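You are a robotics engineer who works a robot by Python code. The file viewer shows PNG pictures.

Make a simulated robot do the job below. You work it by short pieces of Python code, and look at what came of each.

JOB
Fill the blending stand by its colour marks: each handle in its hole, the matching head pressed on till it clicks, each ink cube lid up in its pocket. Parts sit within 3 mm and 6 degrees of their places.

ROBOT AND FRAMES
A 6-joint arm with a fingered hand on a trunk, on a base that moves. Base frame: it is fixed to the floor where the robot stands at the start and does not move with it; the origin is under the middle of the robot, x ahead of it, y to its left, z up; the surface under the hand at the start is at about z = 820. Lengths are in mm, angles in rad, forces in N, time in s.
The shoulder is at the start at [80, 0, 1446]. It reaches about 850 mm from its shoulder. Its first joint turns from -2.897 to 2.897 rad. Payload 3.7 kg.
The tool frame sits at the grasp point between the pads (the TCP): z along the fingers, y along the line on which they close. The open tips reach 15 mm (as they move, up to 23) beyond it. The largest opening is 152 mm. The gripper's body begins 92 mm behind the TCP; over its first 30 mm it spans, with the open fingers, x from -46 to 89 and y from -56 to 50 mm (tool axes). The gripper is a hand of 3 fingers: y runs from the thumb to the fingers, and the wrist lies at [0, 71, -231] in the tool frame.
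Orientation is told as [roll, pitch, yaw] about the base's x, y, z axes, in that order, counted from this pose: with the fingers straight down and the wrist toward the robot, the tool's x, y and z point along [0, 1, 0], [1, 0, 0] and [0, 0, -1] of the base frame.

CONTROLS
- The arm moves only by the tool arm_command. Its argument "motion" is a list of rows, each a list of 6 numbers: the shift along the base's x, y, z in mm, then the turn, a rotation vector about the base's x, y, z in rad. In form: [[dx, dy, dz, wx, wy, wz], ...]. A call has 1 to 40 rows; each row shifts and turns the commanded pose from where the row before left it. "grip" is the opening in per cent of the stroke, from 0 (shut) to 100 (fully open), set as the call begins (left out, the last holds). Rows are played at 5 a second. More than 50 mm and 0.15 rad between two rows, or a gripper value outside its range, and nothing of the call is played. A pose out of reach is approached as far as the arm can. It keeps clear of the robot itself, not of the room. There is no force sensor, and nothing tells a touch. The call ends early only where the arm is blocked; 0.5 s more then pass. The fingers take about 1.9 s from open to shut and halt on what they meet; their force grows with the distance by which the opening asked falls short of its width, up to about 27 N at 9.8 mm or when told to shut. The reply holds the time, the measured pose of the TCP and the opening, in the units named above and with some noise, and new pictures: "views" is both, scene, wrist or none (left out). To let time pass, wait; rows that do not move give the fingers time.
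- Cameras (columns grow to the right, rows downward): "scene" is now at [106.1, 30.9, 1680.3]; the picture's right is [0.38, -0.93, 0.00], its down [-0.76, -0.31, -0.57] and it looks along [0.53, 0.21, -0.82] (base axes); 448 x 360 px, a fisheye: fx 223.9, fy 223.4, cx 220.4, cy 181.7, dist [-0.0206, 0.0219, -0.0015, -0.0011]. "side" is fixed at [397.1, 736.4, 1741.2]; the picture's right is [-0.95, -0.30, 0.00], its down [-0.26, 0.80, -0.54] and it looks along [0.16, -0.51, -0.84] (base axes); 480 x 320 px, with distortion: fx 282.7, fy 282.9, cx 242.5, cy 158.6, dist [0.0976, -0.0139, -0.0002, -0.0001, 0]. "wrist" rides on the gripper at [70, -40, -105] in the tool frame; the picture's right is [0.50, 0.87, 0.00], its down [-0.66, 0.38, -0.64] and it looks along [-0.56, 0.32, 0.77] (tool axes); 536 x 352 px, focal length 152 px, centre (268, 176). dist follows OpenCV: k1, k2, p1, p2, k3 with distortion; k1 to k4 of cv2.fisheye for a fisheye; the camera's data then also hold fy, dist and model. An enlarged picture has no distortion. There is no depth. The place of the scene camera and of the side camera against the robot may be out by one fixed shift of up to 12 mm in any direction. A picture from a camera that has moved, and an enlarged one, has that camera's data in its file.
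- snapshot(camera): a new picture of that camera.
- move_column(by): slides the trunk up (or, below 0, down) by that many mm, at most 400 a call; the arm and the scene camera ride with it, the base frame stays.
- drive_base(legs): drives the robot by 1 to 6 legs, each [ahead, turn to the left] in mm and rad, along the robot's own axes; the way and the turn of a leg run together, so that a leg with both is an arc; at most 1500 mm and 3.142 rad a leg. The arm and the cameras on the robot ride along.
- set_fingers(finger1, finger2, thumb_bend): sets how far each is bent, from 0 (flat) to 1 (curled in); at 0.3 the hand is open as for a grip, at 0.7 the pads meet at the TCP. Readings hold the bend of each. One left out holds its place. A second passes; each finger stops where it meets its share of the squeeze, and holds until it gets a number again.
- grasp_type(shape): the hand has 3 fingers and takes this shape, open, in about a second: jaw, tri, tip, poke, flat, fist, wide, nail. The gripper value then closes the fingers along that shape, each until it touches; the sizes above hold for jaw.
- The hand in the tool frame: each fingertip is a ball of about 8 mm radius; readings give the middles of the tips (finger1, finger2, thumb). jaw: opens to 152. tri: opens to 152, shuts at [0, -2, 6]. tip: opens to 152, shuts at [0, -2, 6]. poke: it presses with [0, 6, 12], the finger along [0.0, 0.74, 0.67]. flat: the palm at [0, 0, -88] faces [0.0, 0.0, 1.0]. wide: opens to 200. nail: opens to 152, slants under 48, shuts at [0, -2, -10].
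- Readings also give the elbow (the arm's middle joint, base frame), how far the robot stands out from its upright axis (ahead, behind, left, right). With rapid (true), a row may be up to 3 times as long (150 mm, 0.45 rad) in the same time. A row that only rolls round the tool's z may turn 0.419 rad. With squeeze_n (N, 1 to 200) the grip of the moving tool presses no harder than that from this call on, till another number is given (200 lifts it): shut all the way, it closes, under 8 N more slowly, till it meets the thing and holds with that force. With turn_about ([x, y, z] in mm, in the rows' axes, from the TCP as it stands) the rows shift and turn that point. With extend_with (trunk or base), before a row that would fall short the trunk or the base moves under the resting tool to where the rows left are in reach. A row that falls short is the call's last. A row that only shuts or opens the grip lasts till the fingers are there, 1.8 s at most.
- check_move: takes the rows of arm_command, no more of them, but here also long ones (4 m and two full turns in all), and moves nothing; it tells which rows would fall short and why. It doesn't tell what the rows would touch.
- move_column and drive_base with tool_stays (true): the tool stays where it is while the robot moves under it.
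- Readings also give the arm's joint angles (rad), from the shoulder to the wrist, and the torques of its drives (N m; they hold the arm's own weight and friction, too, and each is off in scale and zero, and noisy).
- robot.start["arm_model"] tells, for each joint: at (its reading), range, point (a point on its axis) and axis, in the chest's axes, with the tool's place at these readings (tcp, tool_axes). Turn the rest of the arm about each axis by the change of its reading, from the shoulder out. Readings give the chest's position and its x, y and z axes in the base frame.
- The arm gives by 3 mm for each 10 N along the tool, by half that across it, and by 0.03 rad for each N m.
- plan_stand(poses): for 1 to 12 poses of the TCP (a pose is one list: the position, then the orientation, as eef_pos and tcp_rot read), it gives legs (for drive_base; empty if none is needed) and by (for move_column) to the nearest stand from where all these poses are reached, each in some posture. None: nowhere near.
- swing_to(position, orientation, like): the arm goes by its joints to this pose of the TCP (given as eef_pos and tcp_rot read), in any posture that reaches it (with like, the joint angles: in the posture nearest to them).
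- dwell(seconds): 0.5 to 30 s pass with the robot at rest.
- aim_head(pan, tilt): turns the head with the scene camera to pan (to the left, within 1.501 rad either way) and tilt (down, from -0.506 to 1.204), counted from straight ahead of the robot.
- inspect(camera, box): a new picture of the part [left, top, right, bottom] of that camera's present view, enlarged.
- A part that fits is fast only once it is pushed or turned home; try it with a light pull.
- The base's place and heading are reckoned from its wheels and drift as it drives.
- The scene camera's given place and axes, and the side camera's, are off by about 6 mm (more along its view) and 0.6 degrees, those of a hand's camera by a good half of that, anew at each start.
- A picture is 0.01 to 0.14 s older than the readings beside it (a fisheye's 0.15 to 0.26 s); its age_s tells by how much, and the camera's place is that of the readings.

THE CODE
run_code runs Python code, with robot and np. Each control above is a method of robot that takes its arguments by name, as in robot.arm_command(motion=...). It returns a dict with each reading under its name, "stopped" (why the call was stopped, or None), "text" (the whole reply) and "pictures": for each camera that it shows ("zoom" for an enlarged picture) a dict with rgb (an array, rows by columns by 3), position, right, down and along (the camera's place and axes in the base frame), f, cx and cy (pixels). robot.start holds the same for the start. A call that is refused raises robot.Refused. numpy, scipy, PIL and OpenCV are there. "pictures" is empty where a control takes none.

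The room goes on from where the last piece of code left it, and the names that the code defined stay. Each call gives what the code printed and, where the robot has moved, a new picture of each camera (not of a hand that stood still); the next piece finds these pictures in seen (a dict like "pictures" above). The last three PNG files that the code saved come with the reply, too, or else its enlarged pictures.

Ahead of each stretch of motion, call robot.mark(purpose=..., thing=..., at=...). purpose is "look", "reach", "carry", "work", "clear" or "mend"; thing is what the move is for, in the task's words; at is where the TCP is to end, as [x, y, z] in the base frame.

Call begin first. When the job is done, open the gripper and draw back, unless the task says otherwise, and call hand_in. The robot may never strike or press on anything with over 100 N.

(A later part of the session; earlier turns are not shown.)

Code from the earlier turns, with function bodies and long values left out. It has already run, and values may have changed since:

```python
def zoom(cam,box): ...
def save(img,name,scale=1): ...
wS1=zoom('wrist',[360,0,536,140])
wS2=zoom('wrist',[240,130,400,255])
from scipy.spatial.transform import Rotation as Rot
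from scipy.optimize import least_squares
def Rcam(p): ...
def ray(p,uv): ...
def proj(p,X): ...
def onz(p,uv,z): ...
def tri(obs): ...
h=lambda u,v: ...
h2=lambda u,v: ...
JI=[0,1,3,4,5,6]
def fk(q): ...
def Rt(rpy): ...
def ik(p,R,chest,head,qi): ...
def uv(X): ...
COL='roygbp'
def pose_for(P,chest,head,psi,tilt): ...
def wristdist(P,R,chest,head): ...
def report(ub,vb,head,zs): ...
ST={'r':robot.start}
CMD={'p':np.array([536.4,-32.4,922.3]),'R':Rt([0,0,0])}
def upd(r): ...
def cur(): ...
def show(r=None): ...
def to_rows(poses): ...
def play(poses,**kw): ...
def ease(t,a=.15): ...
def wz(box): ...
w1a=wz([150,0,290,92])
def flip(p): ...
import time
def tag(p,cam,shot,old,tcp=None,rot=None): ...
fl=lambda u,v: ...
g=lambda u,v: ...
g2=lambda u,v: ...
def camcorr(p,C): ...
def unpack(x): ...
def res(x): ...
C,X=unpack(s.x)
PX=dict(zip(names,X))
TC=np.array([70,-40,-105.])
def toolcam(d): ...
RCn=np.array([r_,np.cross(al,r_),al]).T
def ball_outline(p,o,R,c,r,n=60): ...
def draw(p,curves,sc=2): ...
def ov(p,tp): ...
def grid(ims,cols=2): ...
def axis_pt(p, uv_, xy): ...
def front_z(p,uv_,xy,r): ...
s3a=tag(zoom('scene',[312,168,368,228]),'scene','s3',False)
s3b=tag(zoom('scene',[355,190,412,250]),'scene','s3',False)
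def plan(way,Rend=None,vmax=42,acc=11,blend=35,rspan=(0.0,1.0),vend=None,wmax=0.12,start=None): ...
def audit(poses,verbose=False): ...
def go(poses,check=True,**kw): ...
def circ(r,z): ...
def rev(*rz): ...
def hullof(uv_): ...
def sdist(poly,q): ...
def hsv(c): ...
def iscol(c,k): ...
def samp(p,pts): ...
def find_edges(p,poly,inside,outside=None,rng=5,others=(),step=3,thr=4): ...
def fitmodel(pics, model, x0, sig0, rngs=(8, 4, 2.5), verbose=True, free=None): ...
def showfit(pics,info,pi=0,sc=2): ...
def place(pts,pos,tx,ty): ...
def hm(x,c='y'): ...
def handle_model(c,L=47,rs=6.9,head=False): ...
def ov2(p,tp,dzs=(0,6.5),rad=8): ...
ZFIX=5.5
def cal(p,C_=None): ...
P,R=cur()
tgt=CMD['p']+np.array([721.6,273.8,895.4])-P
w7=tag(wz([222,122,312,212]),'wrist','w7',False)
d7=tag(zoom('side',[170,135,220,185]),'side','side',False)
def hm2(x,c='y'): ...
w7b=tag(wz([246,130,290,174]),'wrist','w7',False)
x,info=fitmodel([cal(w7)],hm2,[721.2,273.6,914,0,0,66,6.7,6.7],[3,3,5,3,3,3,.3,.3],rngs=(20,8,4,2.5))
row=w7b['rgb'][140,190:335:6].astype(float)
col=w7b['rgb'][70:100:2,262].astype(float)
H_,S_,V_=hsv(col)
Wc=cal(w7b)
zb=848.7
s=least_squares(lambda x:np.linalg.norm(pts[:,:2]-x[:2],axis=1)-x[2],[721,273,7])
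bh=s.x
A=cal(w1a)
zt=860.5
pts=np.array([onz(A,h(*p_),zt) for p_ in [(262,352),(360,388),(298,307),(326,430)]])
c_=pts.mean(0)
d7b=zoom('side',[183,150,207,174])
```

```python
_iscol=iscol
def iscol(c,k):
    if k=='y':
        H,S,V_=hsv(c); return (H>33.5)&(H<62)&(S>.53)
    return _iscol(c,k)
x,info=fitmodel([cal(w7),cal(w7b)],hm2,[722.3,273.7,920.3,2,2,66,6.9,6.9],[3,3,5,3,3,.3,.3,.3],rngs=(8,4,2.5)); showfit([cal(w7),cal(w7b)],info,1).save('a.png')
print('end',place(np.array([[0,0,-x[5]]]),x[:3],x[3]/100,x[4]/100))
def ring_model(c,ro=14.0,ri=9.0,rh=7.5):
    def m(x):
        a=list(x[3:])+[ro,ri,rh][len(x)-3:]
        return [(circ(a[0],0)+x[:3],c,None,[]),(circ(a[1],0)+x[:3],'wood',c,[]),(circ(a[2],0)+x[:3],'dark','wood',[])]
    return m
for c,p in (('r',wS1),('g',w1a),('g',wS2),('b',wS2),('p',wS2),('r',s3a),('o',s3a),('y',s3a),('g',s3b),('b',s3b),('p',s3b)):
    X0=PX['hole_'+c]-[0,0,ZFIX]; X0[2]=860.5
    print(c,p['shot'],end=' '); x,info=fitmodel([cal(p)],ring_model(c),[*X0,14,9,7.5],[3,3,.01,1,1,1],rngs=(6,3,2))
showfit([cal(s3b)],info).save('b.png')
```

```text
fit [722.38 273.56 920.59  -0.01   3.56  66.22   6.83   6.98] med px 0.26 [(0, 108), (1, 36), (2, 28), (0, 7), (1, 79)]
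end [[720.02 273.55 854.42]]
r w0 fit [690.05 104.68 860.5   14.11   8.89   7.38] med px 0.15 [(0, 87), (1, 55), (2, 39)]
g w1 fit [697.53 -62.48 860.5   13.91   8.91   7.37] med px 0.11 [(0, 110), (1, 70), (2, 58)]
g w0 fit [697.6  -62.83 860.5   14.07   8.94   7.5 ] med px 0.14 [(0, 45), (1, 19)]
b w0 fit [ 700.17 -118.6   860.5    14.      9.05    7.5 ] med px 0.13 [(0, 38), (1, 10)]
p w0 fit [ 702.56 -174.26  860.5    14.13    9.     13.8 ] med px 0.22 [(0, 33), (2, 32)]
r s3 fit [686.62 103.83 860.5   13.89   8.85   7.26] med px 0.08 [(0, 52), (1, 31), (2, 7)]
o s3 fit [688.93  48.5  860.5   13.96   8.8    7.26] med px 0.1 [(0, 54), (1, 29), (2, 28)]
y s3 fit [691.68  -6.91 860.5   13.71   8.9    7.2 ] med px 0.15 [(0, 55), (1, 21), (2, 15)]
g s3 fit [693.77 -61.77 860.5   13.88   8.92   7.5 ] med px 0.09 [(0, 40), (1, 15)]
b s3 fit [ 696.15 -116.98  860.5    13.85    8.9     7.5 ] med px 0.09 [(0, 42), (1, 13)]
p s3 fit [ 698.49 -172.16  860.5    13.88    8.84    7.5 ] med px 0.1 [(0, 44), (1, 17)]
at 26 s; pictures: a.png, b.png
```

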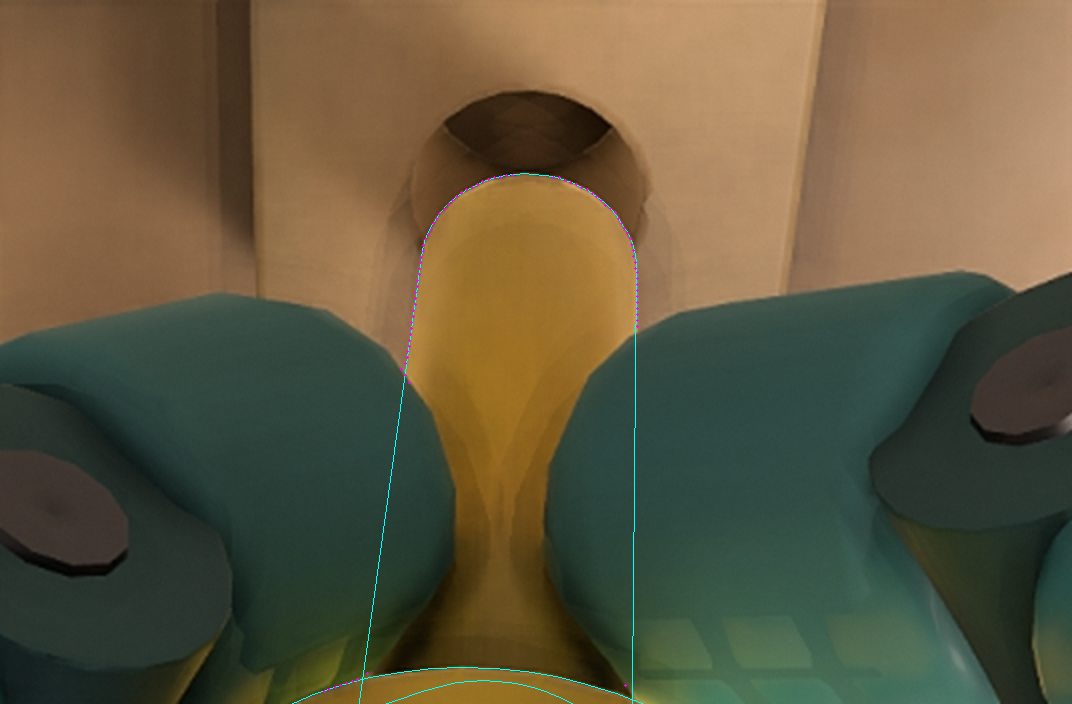

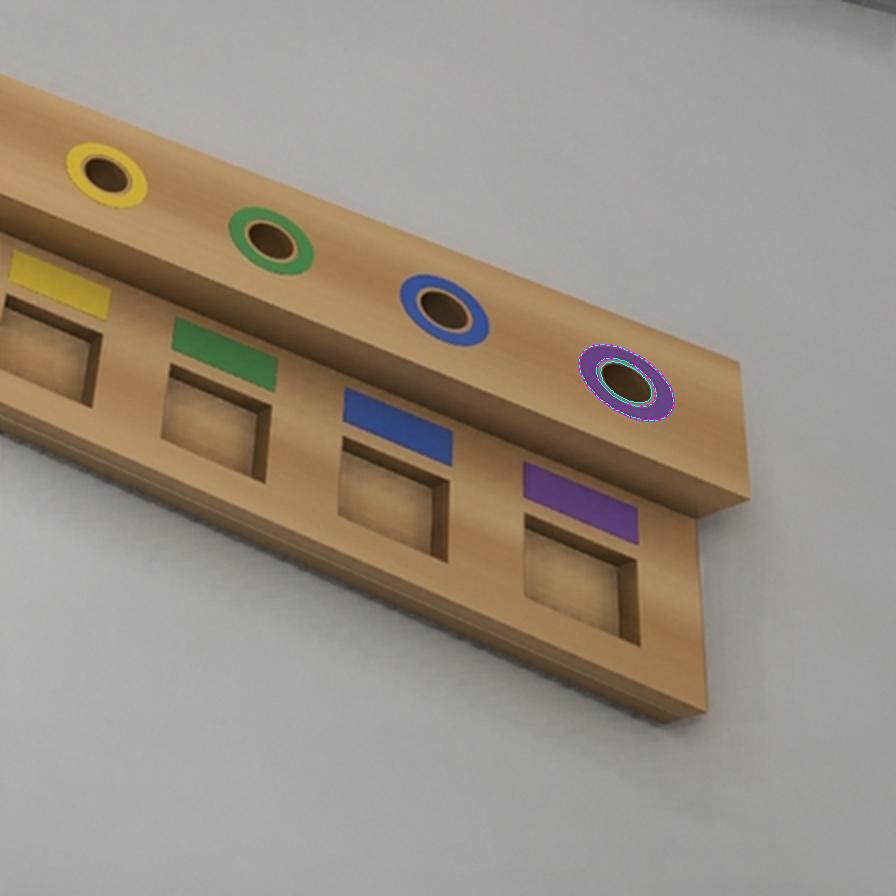

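```python
tag(d7b,'side','side',False)
def fitmulti(pics,model,x0,sig0,shift_sig,rngs=(8,4,2.5),verbose=True):
    # like fitmodel, but each picture with shift_sig>0 gets its own 2-D offset (mm across the view)
    n=len(x0); idx=[i for i,s_ in enumerate(shift_sig) if s_>0]
    X0=np.r_[x0,np.zeros(2*len(idx))]; SG=np.r_[sig0,np.repeat([shift_sig[i] for i in idx],2)]; x=X0.copy()
    def pic(x,i):
        if i not in idx: return pics[i]
        k=n+2*idx.index(i); q=dict(pics[i]); q['position']=q['position']+Rcam(q)[:,:2]@x[k:k+2]; return q
    for p in pics: samp(p,np.zeros((1,2)))
    for rg in rngs:
        prim=model(x[:n]); E=[]
        for pi in range(len(pics)):
            p=pic(x,pi); hs=[hullof(proj(p,m[0])) for m in prim]
            for k,m in enumerate(prim):
                if m[1] is None: continue
                e=find_edges(p,hs[k],m[1],m[2],rg,[hs[j] for j in m[3]],step=2)
                if len(e)>2: E.append((pi,k,e))
        def f(x):
            prim=model(x[:n]); return np.concatenate([(x-X0)/SG]+[sdist(hullof(proj(pic(x,pi),prim[k][0])),e) for pi,k,e in E])
        n0=len(X0)
        def rho(z):
            o=np.vstack([0.36*np.log1p(z/.36),1/(1+z/.36),-1/(.36*(1+z/.36)**2)]); o[:,:n0]=np.vstack([z[:n0],np.ones(n0),np.zeros(n0)]); return o
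        s=least_squares(f,x,loss='soft_l1' if rg>4.5 else rho,x_scale=np.minimum(SG,1),max_nfev=60); x=s.x
    info={'E':E,'med':float(np.median(np.abs(s.fun[n0:]))),'n':[(pi,k,len(e)) for pi,k,e in E],'prim':model(x[:n]),'sd':np.sqrt(np.diag(np.linalg.pinv(s.jac.T@s.jac))),'pics':[pic(x,i) for i in range(len(pics))]}
    if verbose: print('fit',np.round(x,2),'med',round(info['med'],2),info['n'],'\n sd',info['sd'])
    return x,info
def hm3(x):
    L,rs=x[5:7]; T=lambda a:place(a,x[:3],x[3]/100,x[4]/100)
    return [(T(rev((14.5,0),(15,-.5),(15,-5.5),(14.5,-6))),'y',None,[1,3]),(T(rev((rs,-15),(rs,-L))),'y',None,[0,3]),(T(rev((3.9,0),(3.9,4.8),(2.9,6))),'w','y',[]),(T(rev((13,-6),(rs,-15))),None,None,[])]
d7c=tag(zoom('side',[181,143,211,173]),'side','side',False)
x,info=fitmulti([cal(w7),cal(w7b),cal(d7c)],hm3,[722.4,273.6,920.6,0,3.5,66,7],[3,3,5,3,3,3,.3],[0,0,3])
showfit(info['pics'],info,2).save('a.png')
print('end',place(np.array([[0,0,-x[5]]]),x[:3],x[3]/100,x[4]/100))
```

```text
fit [722.37 273.53 920.62  -0.04   3.53  66.21   6.96   0.52  -0.56] med 0.29 [(0, 0, 159), (0, 1, 54), (0, 2, 41), (1, 0, 9), (1, 1, 115), (2, 0, 32), (2, 1, 53), (2, 2, 34)] 
 sd [0.03 0.09 0.1  0.13 0.05 0.17 0.03 0.09 0.16]
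end [[720.03 273.51 854.46]]
at 26 s; pictures: a.png
```

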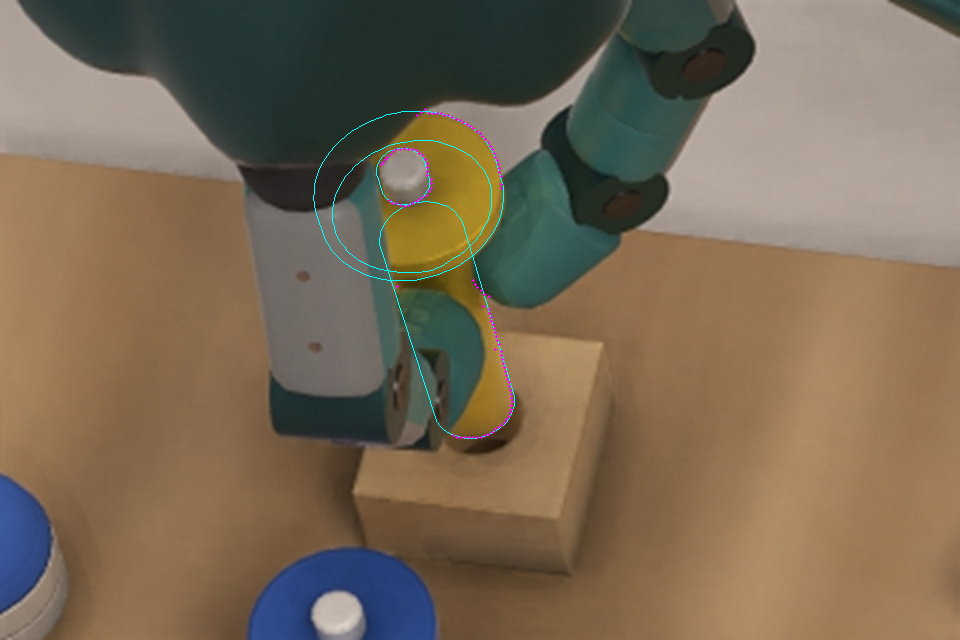

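```python
HE_o,HE_R=toolcam(C['wrist']); HE_o=HE_o+[0,0,ZFIX]
NSH=[10]
def wpic(p):
    # wrist picture on a tool pose averaged from the two readings, camera exactly at the calibrated place
    Rb=Rcam(p)@RCn.T; Pb=np.array(p['position'])-Rb@TC
    R=Rot.from_rotvec(Rot.from_matrix(Rb@p['Rt'].T).as_rotvec()/2).as_matrix()@p['Rt']; P=(Pb+p['tcp'])/2
    q=dict(p); q['position']=P+R@HE_o; Rc=R@HE_R; q['right'],q['down'],q['along']=Rc[:,0],Rc[:,1],Rc[:,2]; q['P']=P; q['R']=R; return q
def wshot(*boxes):
    return [wpic(tag(wz(b),'wrist','wx',False)) for b in boxes]
LH=66.2
def held_model(c):
    def m(x):
        T=lambda a:place(a,x[:3],x[3]/100,x[4]/100)
        return [(T(rev((14.5,0),(15,-.5),(15,-5.5),(14.5,-6))),c,None,[1,3]),(T(rev((6.96,-15),(6.96,-LH))),c,None,[0,3]),(T(rev((3.9,0),(3.9,4.8),(2.9,6))),'w',c,[]),(T(rev((13,-6),(7,-15))),None,None,[])]
    return m
def fit_held(pics,c,prev=None,rngs=(14,8,4,2.5)):
    P,R=pics[0]['P'],pics[0]['R']
    top=P+R@(prev['top'] if prev else np.array([0,0,-24.7])); ax=R@(prev['ax'] if prev else np.array([0,0,-1.]))
    x,info=fitmodel(pics,held_model(c),[*top,-ax[1]*100,ax[0]*100],[3,3,4,4,4],rngs=rngs)
    ax=Rot.from_rotvec([x[3]/100,x[4]/100,0]).as_matrix()[:,2]; end=x[:3]-LH*ax
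    Hd={'top':R.T@(x[:3]-P),'ax':R.T@ax,'end':R.T@(end-P),'endw':end,'axw':ax,'topw':x[:3],'info':info}
    print(' in tool: top',Hd['top'],'end',Hd['end'],'| world end',end,'lean',ax[:2]*100); return Hd
def align(R,ax_tool):
    a=R@ax_tool; v=np.cross(a,[0,0,1.]); s_=np.linalg.norm(v)
    return Rot.from_rotvec(v/(s_+1e-12)*np.arcsin(s_)).as_matrix()@R
HD=fit_held([wpic(w7),wpic(w7b)],'y')
ZT=860.3; PSI=np.radians(122.7)
HOLE={c:np.r_[PX['hole_'+c][:2],ZT] for c in COL}
Rd=align(Rt([0,0,PSI]),HD['ax']); tgt=HOLE['y']+[0,0,6]-Rd@HD['end']; print(tgt)
P,R=cur(); Roff=CMD['R']@R.T
ps=plan([[P[0],P[1],945],[tgt[0],tgt[1],945],tgt],Rd,vend=6,rspan=(.1,.85))
robot.mark(purpose='carry',thing='yellow handle',at=tgt.round().tolist())
r=go(ps); show()
pa=wshot([222,122,312,212],[246,122,290,166],[120,0,420,150])
HD=fit_held(pa[:2],'y',HD); showfit(pa,HD['info'],0).save('a.png'); save(pa[1],'b.png',2); save(pa[2],'c.png',2)
```

```text
fit [722.59 274.02 920.73  -0.02   3.55] med px 0.24 [(0, 106), (1, 37), (2, 28), (0, 6), (1, 75)]
 in tool: top [ -1.09  -0.76 -25.14] end [-0.1   1.5  41.01] | world end [720.24 274.01 854.57] lean [3.55 0.02]
[694.32  -7.49 907.33]
rows 16 ik err 0.0 elbow min 1.33 q6 min -1.78 q7 -2.8 elbow z 996
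t 29.4 stopped None pos [694.8  -8.8 905.4] rot [-0.018, 0.038, 2.141] gap 21.5 
 tips [[10.1, 6.6, 3.3], [-11.0, 5.2, 2.9], [0.1, -12.0, 2.9]] 
 q [0.431, 0.918, 0.0, 1.332, -0.464, -1.646, -2.567] elbow [430.4, 111.5, 995.8] chest [68.5, 170.7, 1175.7] 
 tq [0.69, 16.53, -1.51, 6.03, -0.52, 0.35, 0.04] | cmd-meas [-0.48  1.31  1.93] [2. 5. 0.]
fit [695.04  -8.12 929.59   0.22  -1.37] med px 0.25 [(0, 92), (1, 31), (2, 30), (1, 64)]
 in tool: top [ -0.82  -0.55 -24.41] end [-0.47  1.51 41.75] | world end [695.94  -7.98 863.4 ] lean [-1.37 -0.22]
at 29 s; pictures: scene, wrist, side, a.png, b.png, c.png
```

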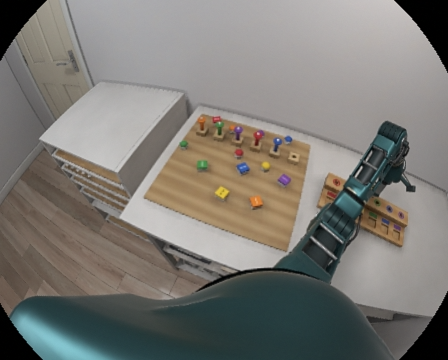

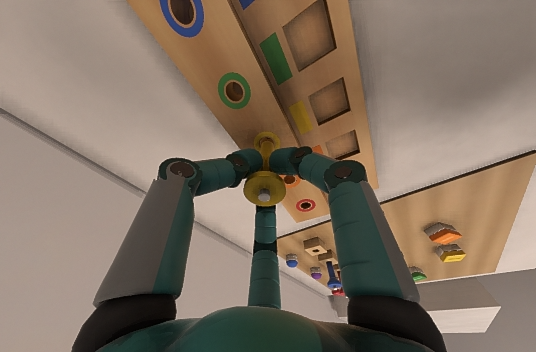

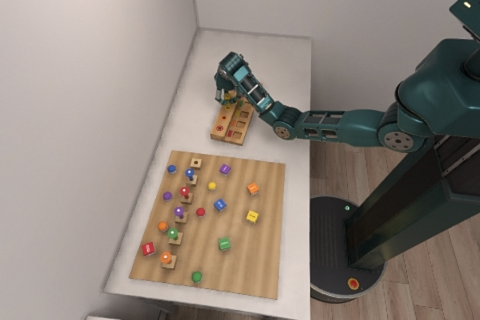

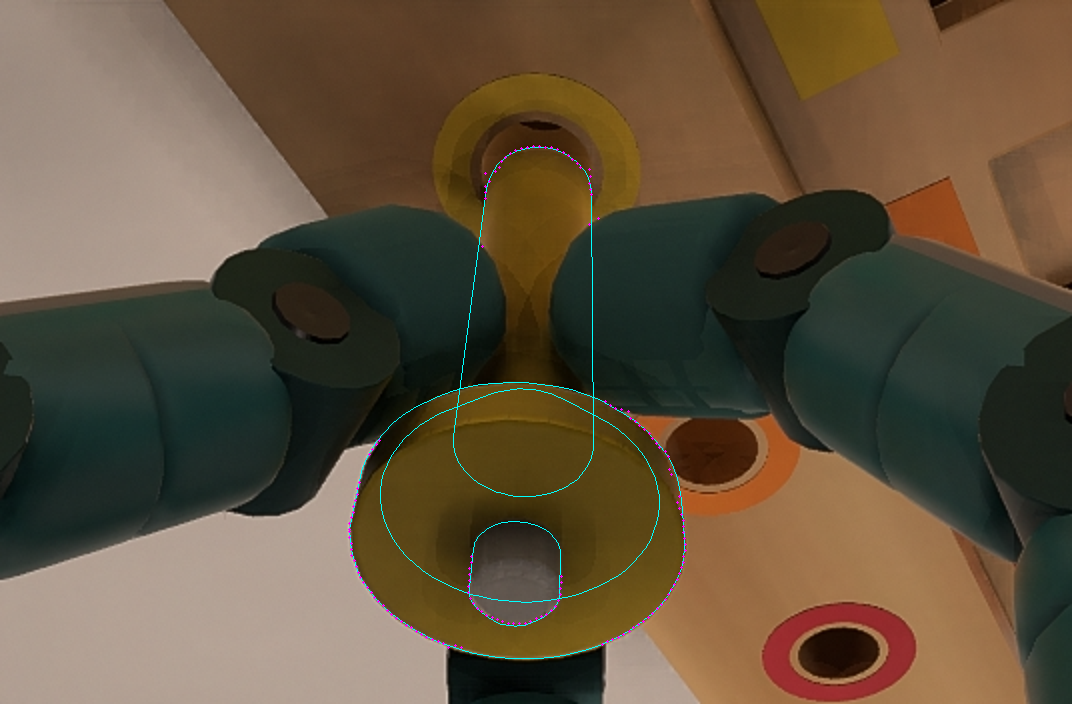

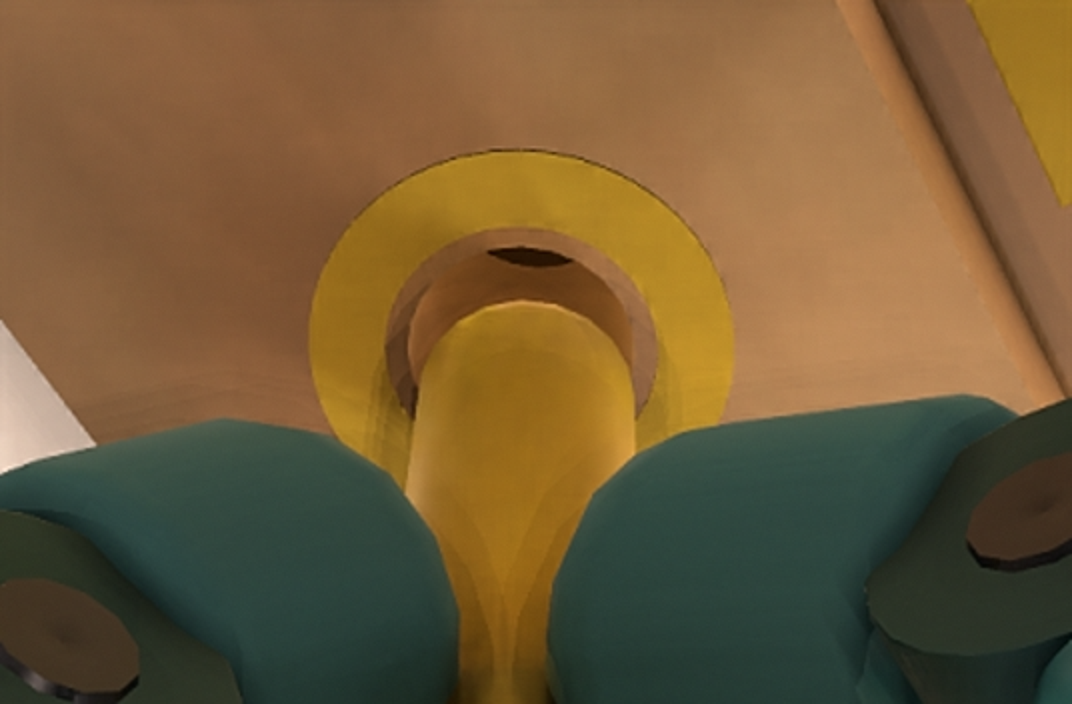

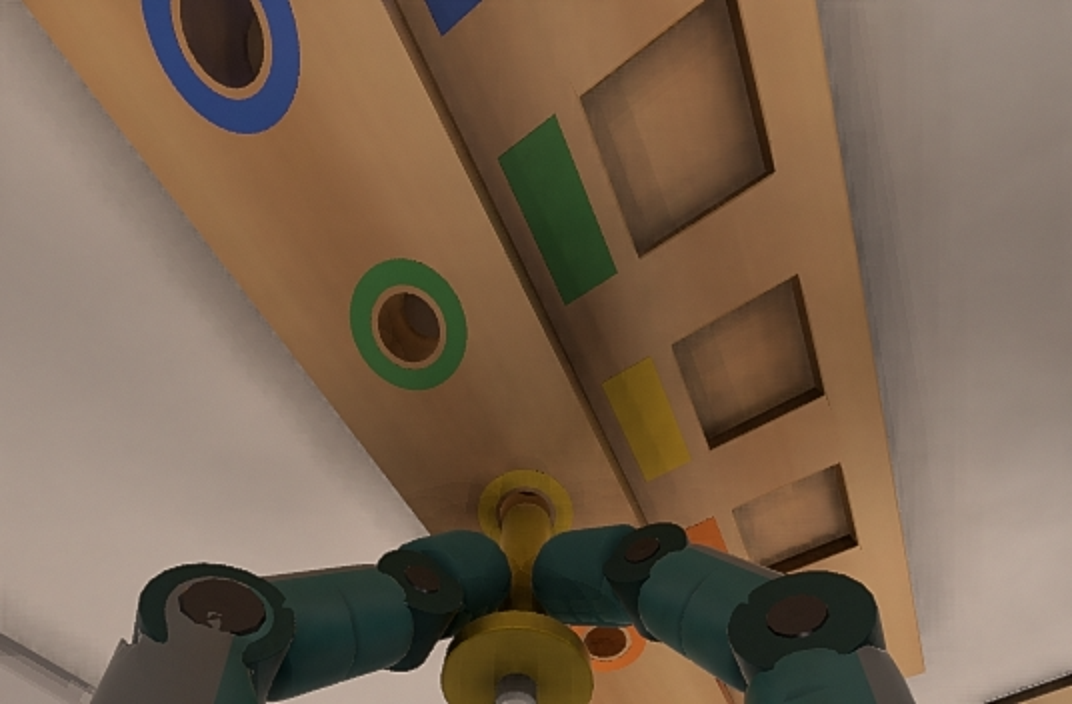

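```python
SD={'pitch':56.0,'ro':14.0,'ri':8.92,'mx':-40.5,'mw':7.35,'ml':16.9,'mz':-20.0,'px':-70.4,'ph':16.6}
def rect(cx,cy,hx,hy,z): return np.array([[cx-hx,cy-hy,z],[cx+hx,cy-hy,z],[cx+hx,cy+hy,z],[cx-hx,cy+hy,z]])
def stand_T(x):
    R=Rot.from_rotvec([x[4]/100,x[5]/100,0]).as_matrix()@Rot.from_rotvec([0,0,x[3]/100]).as_matrix()
    return lambda a:np.atleast_2d(a)@R.T+x[:3]
def stand_model(k0,dims=(),skip=(),marks=True):
    def m(x):
        d=dict(SD); d.update(zip(dims,x[6:])); T=stand_T(x); out=[]
        for i,c in enumerate(COL):
            y=-(i-k0)*d['pitch']
            if c not in skip:
                out.append((T(circ(d['ro'],0)+[0,y,0]),c,'wood2',[])); out.append((T(circ(d['ri'],0)+[0,y,0]),'wood2',c,[]))
            if marks: out.append((T(rect(d['mx'],y,d['mw'],d['ml'],d['mz'])),c,'wood2',[]))
        return out
    return m
_iscol2=iscol
def iscol(c,k):
    if k=='wood2':
        H,S,V_=hsv(c); return (H>15)&(H<33.5)&(S>.25)&(S<.69)&(V_>.12)
    return _iscol2(c,k)
_proj=proj
def proj(p,X):
    X=np.atleast_2d(X); c=(X-np.array(p['position']))@np.array([p['right'],p['down'],p['along']],float).T; z=np.maximum(c[:,2],5)
    return np.c_[c[:,0]/z*p['f']+p['cx'],c[:,1]/z*p['f']+p['cy']]
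_fe=find_edges
def find_edges(p,poly,*a,**k):
    Hh,Ww=p['rgb'].shape[:2]
    if poly[:,0].max()<0 or poly[:,0].min()>Ww or poly[:,1].max()<0 or poly[:,1].min()>Hh or np.ptp(poly,axis=0).max()>6000: return np.zeros((0,2))
    return _fe(p,poly,*a,**k)
pb=wshot([150,0,300,120],[270,155,330,222])
pics=[pa[1],pa[2],pb[0],pb[1]]
t0=time.time()
xs,info=fitmodel(pics,stand_model(2,('ro','ri','mx','mw','ml','mz')),[*HOLE['y'],4.73,0,0,14,8.92,-40.5,7.35,16.9,-20],[3,3,3,2,1,1,.5,.5,1,.5,.5,1],rngs=(14,7,3,2)); print(info['sd'],time.time()-t0)
grid([showfit(pics,info,i,1) for i in range(4)]).save('a.png')
print('end - hole',HD['endw']-xs[:3])
```

```text
fit [695.87  -9.23 859.36   4.47   0.11   0.44  13.98   8.96 -40.92   7.48  17.01 -20.24] med px 0.23 [(6, 136), (7, 85), (8, 36), (3, 11), (4, 3), (5, 11), (6, 30), (7, 7), (8, 55), (9, 66), (10, 42), (11, 75), (12, 54), (13, 39), (14, 10), (8, 47), (9, 108), (10, 69), (11, 125), (12, 92), (13, 65), (14, 19), (0, 90), (1, 58), (3, 36), (4, 38)]
[0.02 0.02 0.04 0.03 0.06 0.39 0.01 0.02 0.09 0.02 0.04 0.3 ] 2.833503484725952
end - hole [0.07 1.26 4.04]
at 29 s; pictures: a.png
```

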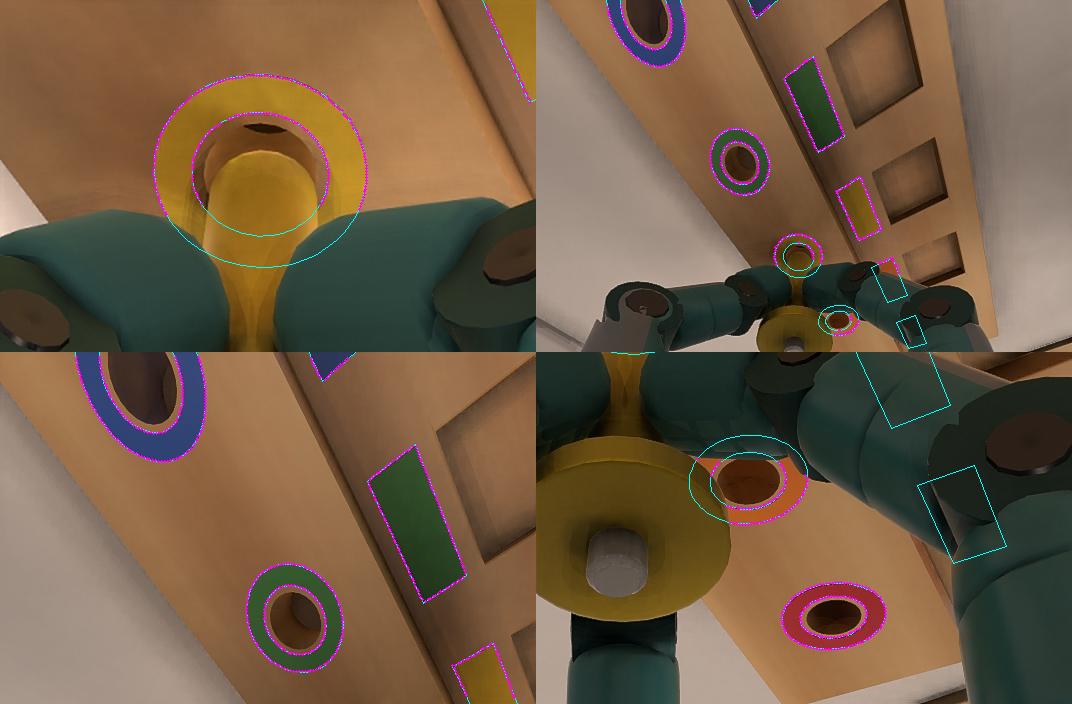

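```python
SD.update(ro=13.98,ri=8.97,mx=-41.0,mw=7.5,ml=17.0,mz=-20.1,px=-70.7,ph=16.7)
STH=4.5
def fit_stand(pics,c,skip=(),x0=None,rngs=(12,6,3,2),verbose=True):
    k0=COL.index(c)
    xs,info=fitmodel(pics,stand_model(k0,skip=skip),[*(HOLE[c] if x0 is None else x0),STH,0,0],[3,3,1.5,.6,.3,.3],rngs=rngs,verbose=False)
    if verbose: print(' stand',xs.round(2),'med',round(info['med'],2),'n',sum(n for k,n in info['n']))
    return xs,info
def look_handle(c,prev,skip=()):
    pics=wshot([222,122,312,212],[246,122,290,166],[150,0,330,120],[270,155,330,222])
    Hd=fit_held(pics[:2],c,prev,rngs=(14,8,4,2.5))
    xs,info=fit_stand(pics[1:],c,skip)
    Hd['hole']=xs[:3]; Hd['P']=pics[0]['P']; Hd['R']=pics[0]['R']; Hd['off']=Hd['endw']-xs[:3]
    print(' end - hole',Hd['off'],'lean',Hd['axw'][:2]*100)
    grid([showfit(pics,Hd['info'],0,1),showfit(pics,Hd['info'],1,1),showfit(pics[1:],info,0,1),showfit(pics[1:],info,1,1)]).save('a.png')
    return Hd
def corr_pose(Hd,dz,pt='endw',gain_rot=1.0):
    # commanded pose that puts the measured point over the hole at height dz, plumb
    a=Hd['axw']; v=np.cross(a,[0,0,1.])*gain_rot; Q=Rot.from_rotvec(v).as_matrix()
    newP=Hd['hole']+[0,0,dz]-Q@(Hd[pt]-Hd['P'])
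    return CMD['p']+newP-Hd['P'],Q@CMD['R']
for c in COL: HOLE[c]=np.array([695.6,-8.6,859.5])+(COL.index(c)-2)*56*np.array([np.sin(.046),-np.cos(.046),0])
HD['hole']=xs[:3]; HD['P']=pa[0]['P']
Pn,Rn=corr_pose(HD,1.6); print(Pn-CMD['p'])
r=play([((CMD['p']+Pn)/2,Rn),(Pn,Rn)]); show()
HD=look_handle('y',HD)
d8=tag(zoom('side',[214,88,244,118]),'side','side',False); save(d8,'b.png',2)
```

```text
[ 0.5  -1.16 -2.43]
t 30.3 stopped None pos [694.3  -9.1 903. ] rot [-0.01, 0.027, 2.14] gap 21.5 
 tips [[10.1, 6.6, 3.3], [-11.0, 5.2, 2.9], [0.1, -12.0, 2.9]] 
 q [0.431, 0.922, 0.0, 1.316, -0.464, -1.648, -2.569] elbow [430.5, 110.9, 997.7] chest [68.4, 170.7, 1175.7] 
 tq [0.02, 17.59, -1.42, 5.51, -0.54, 0.42, 0.12] | cmd-meas [0.52 0.44 1.9 ] [-5.  6.  1.]
fit [694.54  -8.93 927.99   0.61  -0.2 ] med px 0.27 [(0, 93), (1, 27), (2, 30), (1, 66)]
 in tool: top [ -0.86  -0.53 -24.38] end [-0.51  1.53 41.79] | world end [694.68  -8.52 861.79] lean [-0.2  -0.61]
 stand [696.07  -9.24 859.64   4.4    0.26   0.14] med 0.24 n 1019
 end - hole [-1.4   0.72  2.15] lean [-0.2  -0.61]
at 30 s; pictures: scene, wrist, side, a.png, b.png
```

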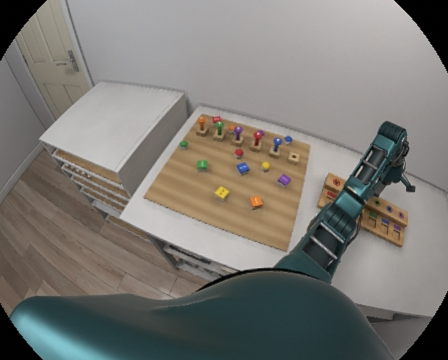

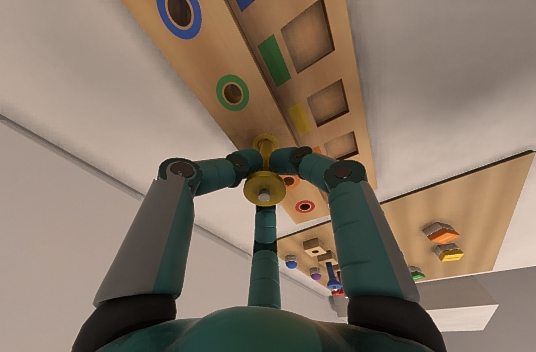

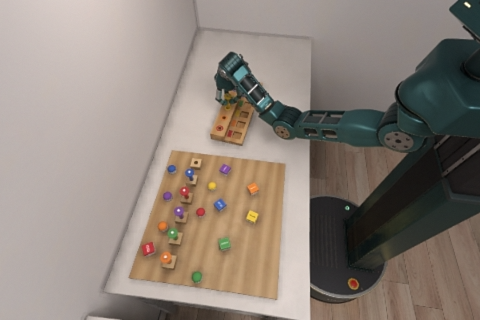

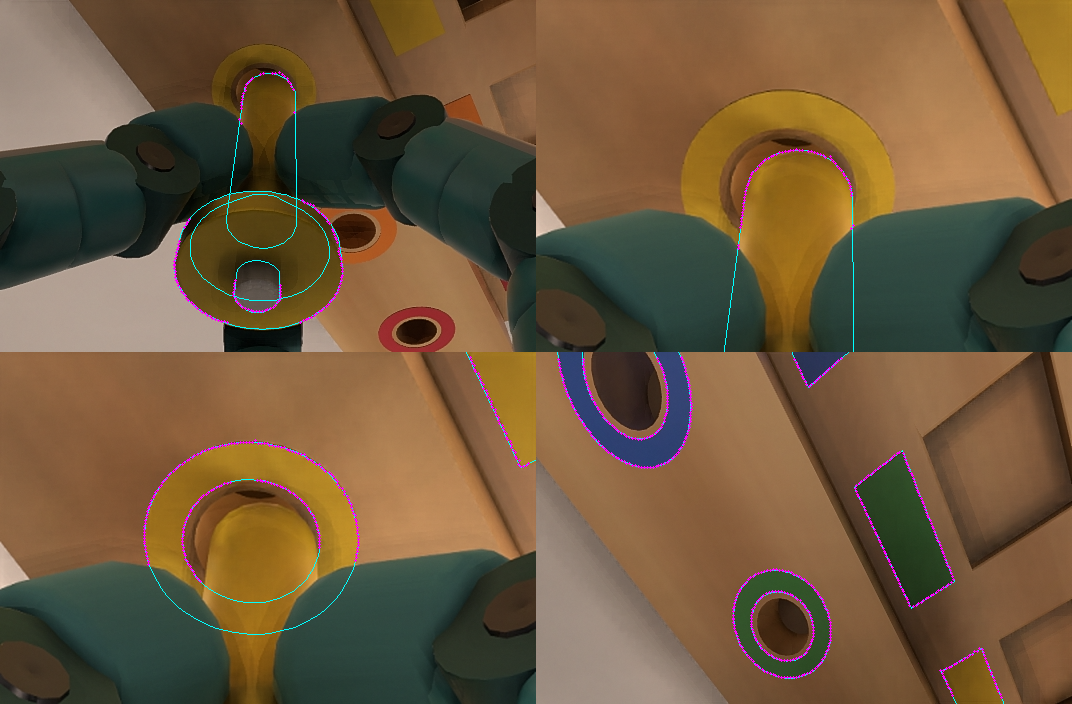

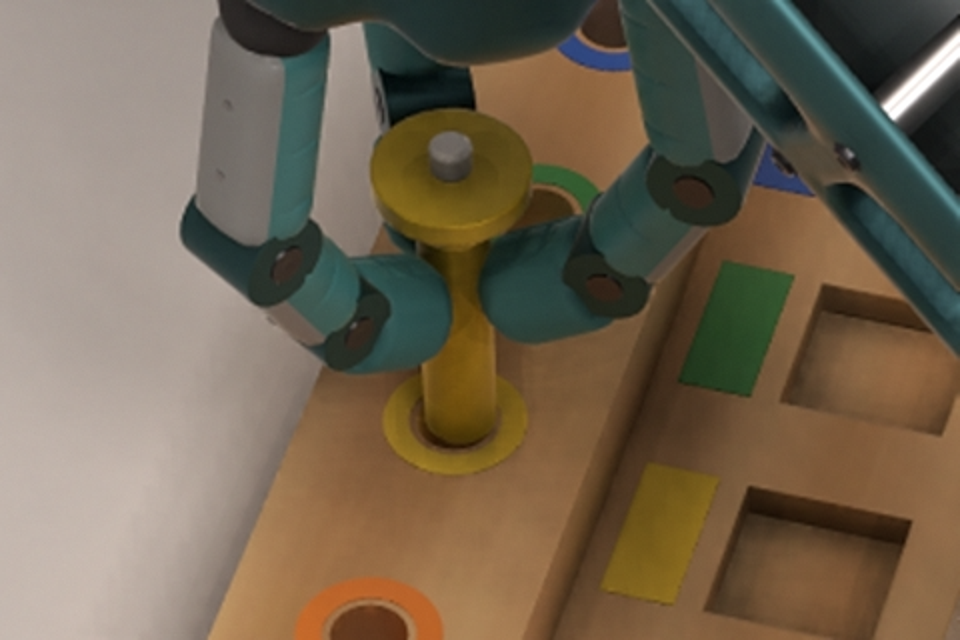

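```python
HIST=[]
def qof(P,R):
    r=ST['r']; return ik(P,R,np.array([68.3,170.6,CHZ[0]]),0.1772,np.array(r['joint angles']))[0][JI]
CHZ=[1175.7]
def note_state(Hd,label):
    # true tool pose relative to the stand, from the picture
    HIST.append((label,CMD['p'].copy(),CMD['R'].copy(),Hd['P']-(Hd['hole']-HOLE['y']) if label=='y' else Hd['P'],Hd['R'],np.array(ST['r']['joint angles'])[JI]))
qc0=qof(CMD['p'],CMD['R']); P_prev,R_prev=HD['P']-HD['hole'],HD['R']
Pn,Rn=corr_pose(HD,1.0,gain_rot=0); print(Pn-CMD['p'])
qc1=qof(Pn,Rn); print('dq cmd',((qc1-qc0)*1000).round(1)); qa=np.array(ST['r']['joint angles'])[JI]
r=play([(Pn,Rn)]); show(); print('dq read',((np.array(ST['r']['joint angles'])[JI]-qa)*1000).round(1))
HD=look_handle('y',HD)
```

```text
[ 1.4  -0.72 -1.15]
dq cmd [  0.7   2.5 -10.7   0.7   7.6   3.3]
t 31.0 stopped None pos [695.7  -9.6 901.7] rot [-0.01, 0.027, 2.142] gap 21.5 
 tips [[10.1, 6.6, 3.3], [-11.0, 5.2, 2.9], [0.1, -12.0, 2.9]] 
 q [0.431, 0.925, 0.0, 1.304, -0.464, -1.639, -2.566] elbow [430.6, 113.2, 999.0] chest [68.6, 170.7, 1175.7] 
 tq [0.54, 17.1, -1.52, 6.17, -0.5, 0.36, 0.05] | cmd-meas [0.51 0.23 2.05] [-5.  6. -1.]
dq read [  0.   3. -12.   0.   9.   3.]
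fit [696.41  -8.93 926.74   0.56  -0.21] med px 0.24 [(0, 94), (1, 32), (2, 33), (1, 63)]
 in tool: top [ -0.82  -0.53 -24.41] end [-0.49  1.48 41.76] | world end [696.55  -8.56 860.55] lean [-0.21 -0.56]
 stand [696.08  -9.2  859.99   4.46   0.22   0.08] med 0.24 n 1018
 end - hole [0.47 0.64 0.55] lean [-0.21 -0.56]
at 31 s; pictures: scene, wrist, side, a.png
```

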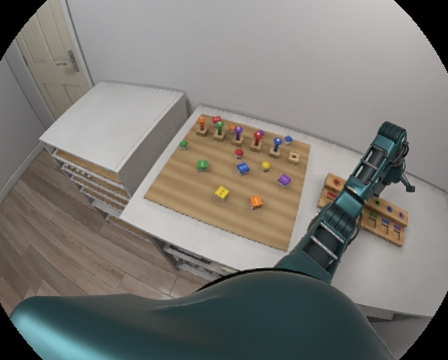

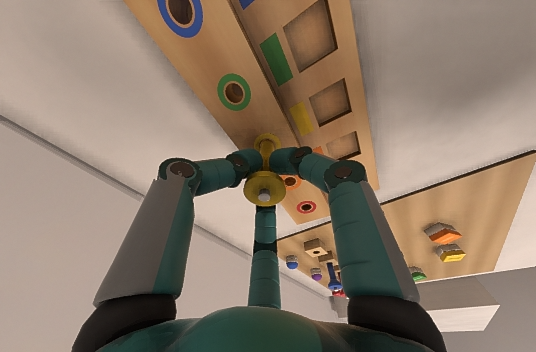

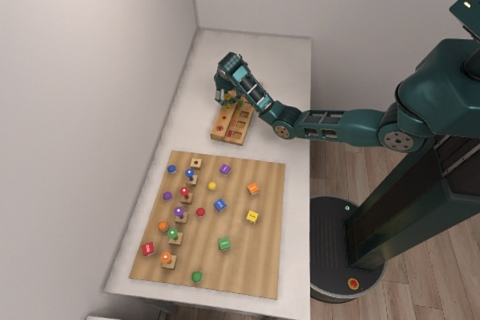

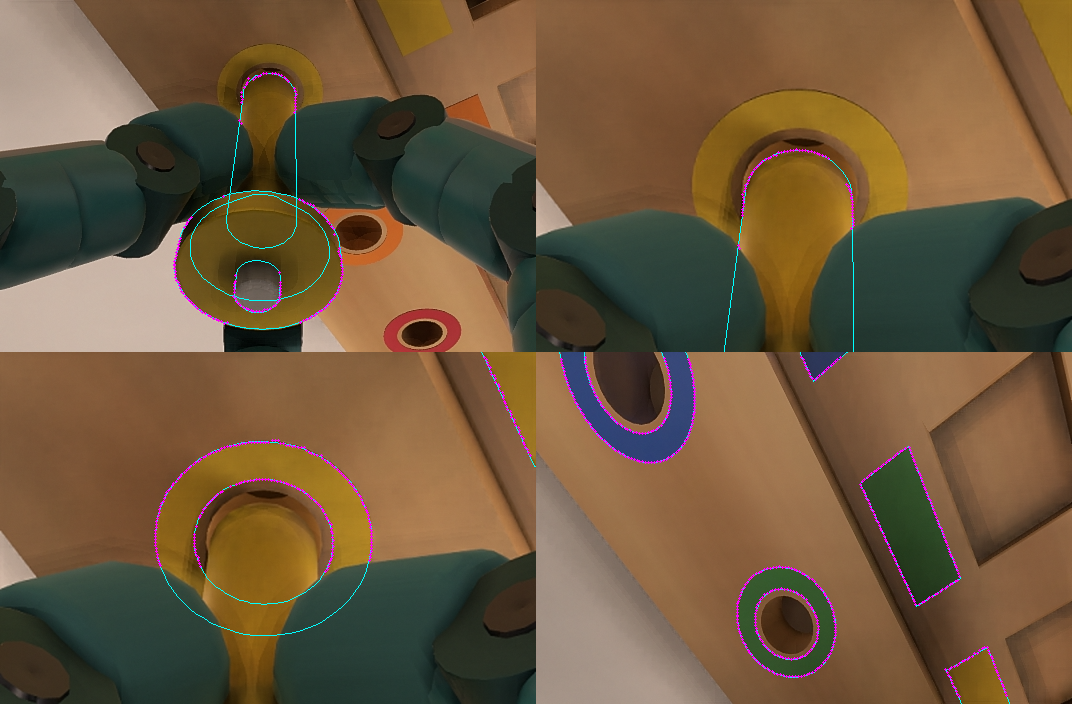

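```python
p0=CMD['p'].copy(); qa=np.array(ST['r']['joint angles'])[JI]
r=play([(p0+[-0.45,-0.9,0],CMD['R']),(p0+[-0.45,-0.9,-1.2],CMD['R']),(p0+[-0.45,-0.8,-3.8],CMD['R'])]); show(); print('dq read',((np.array(ST['r']['joint angles'])[JI]-qa)*1000).round(1))
HD=look_handle('y',HD)
d8=tag(zoom('side',[214,88,244,118]),'side','side',False); save(d8,'b.png',2)
```

```text
t 32.1 stopped None pos [695.3 -11.1 897.8] rot [-0.008, 0.027, 2.14] gap 21.4 
 tips [[10.1, 6.6, 3.3], [-11.0, 5.2, 2.9], [0.1, -12.0, 2.9]] 
 q [0.435, 0.918, 0.0, 1.299, -0.461, -1.627, -2.562] elbow [430.4, 110.5, 996.5] chest [68.5, 170.7, 1175.7] 
 tq [0.51, 16.82, -1.31, 5.88, -0.55, 0.4, 0.05] | cmd-meas [0.46 0.93 2.15] [-4.  4.  2.]
dq read [ 4. -7. -5.  3. 12.  4.]
fit [695.91  -9.89 921.64   3.53  -1.07] med px 0.43 [(0, 99), (1, 30), (2, 27), (1, 55)]
 in tool: top [ -1.1   -0.65 -23.99] end [-2.41  2.72 42.11] | world end [696.62  -7.55 855.49] lean [-1.07 -3.53]
 stand [695.21  -8.79 859.76   4.4    0.13   0.24] med 0.24 n 1009
 end - hole [ 1.41  1.23 -4.27] lean [-1.07 -3.53]
at 32 s; pictures: scene, wrist, side, a.png, b.png
```

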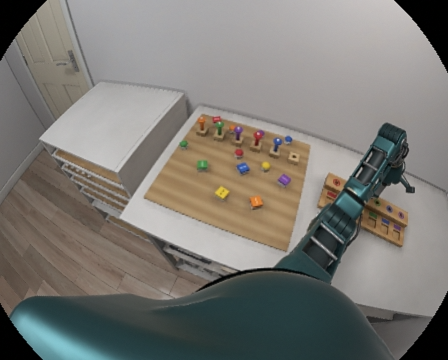

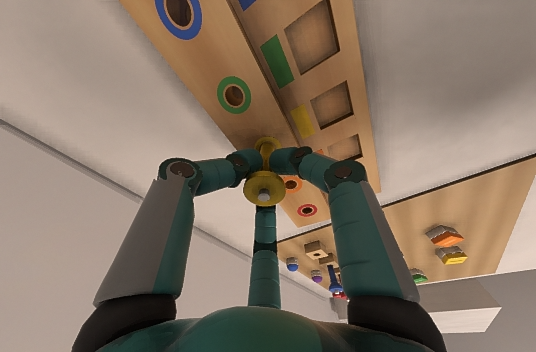

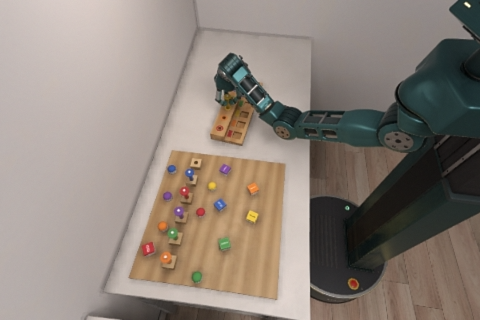

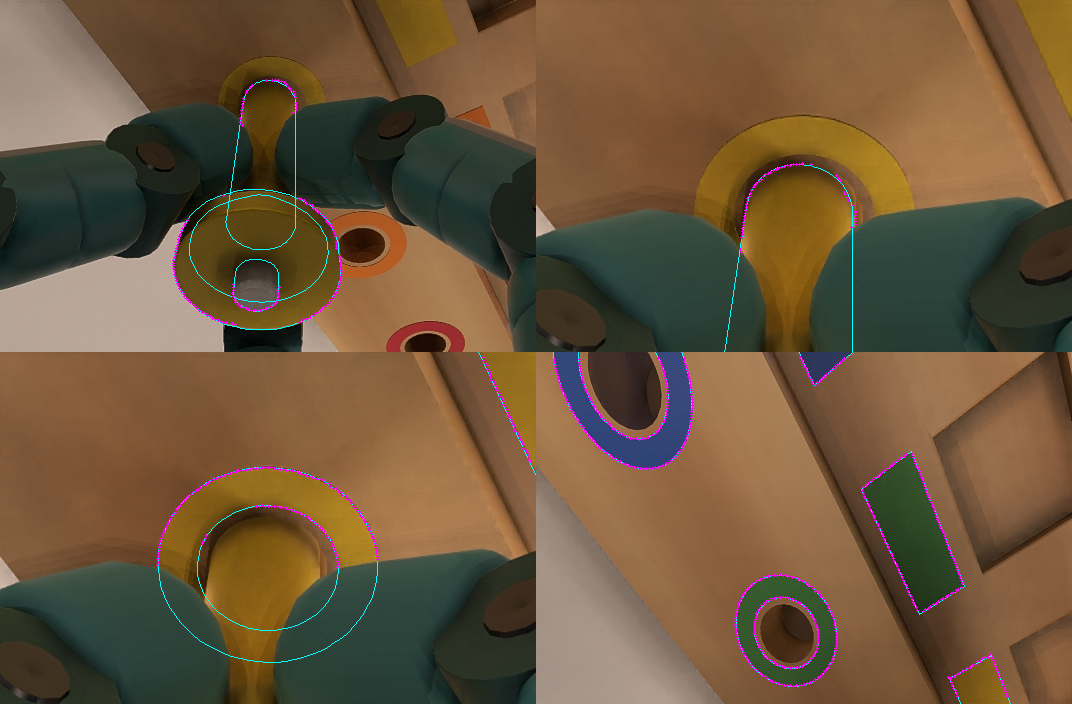

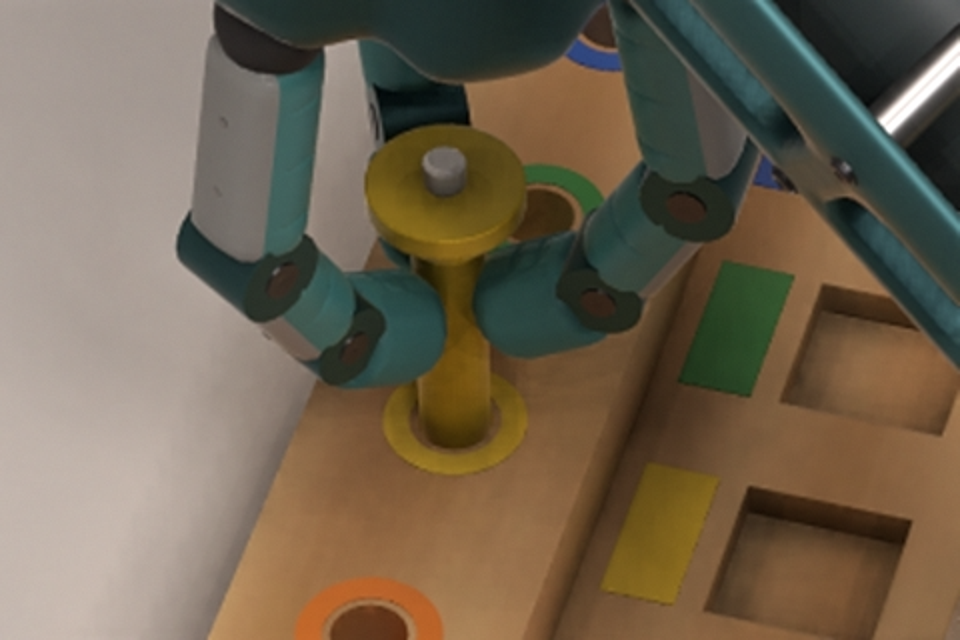

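```python
p0=CMD['p'].copy(); tgt=p0+[-0.5,0.7,-22.5]
robot.mark(purpose='carry',thing='yellow handle',at=tgt.round().tolist())
r=play(plan([tgt],acc=4,vend=3,vmax=8)); show()
pics=wshot([222,122,312,212],[150,0,330,120])
def disc_model(c):
    def m(x):
        T=lambda a:place(a,x[:3],x[3]/100,x[4]/100)
        return [(T(rev((14.5,0),(15,-.5),(15,-5.5),(14.5,-6))),c,None,[1,3]),(T(rev((6.96,-15),(6.96,-40))),None,None,[]),(T(rev((3.9,0),(3.9,4.8),(2.9,6))),'w',c,[]),(T(rev((13,-6),(7,-15))),None,None,[])]
    return m
P,R=pics[0]['P'],pics[0]['R']
x,info=fitmodel(pics[:1],disc_model('y'),[*(P+R@HD['top']),0,0],[3,3,4,.5,.5],rngs=(14,8,4,2.5)); print('in tool',R.T@(x[:3]-P))
showfit(pics,info).save('a.png'); d8=tag(zoom('side',[214,88,244,118]),'side','side',False); save(d8,'b.png',2)
```

```text
t 33.6 stopped None pos [694.9  -9.1 875.4] rot [-0.009, 0.028, 2.139] gap 21.4 
 tips [[10.1, 6.6, 3.3], [-11.0, 5.2, 2.9], [0.1, -12.0, 2.9]] 
 q [0.433, 0.881, 0.0, 1.286, -0.463, -1.585, -2.538] elbow [425.4, 113.2, 989.0] chest [68.5, 170.7, 1175.7] 
 tq [0.49, 16.56, -1.37, 6.01, -0.51, 0.32, 0.03] | cmd-meas [ 0.36 -0.37  2.05] [-4.  5.  2.]
fit [695.8   -8.78 899.69   0.14  -0.31] med px 0.32 [(0, 108), (2, 27)]
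in tool [ -1.1  -0.4 -24.2]
at 34 s; pictures: scene, wrist, side, a.png, b.png
```

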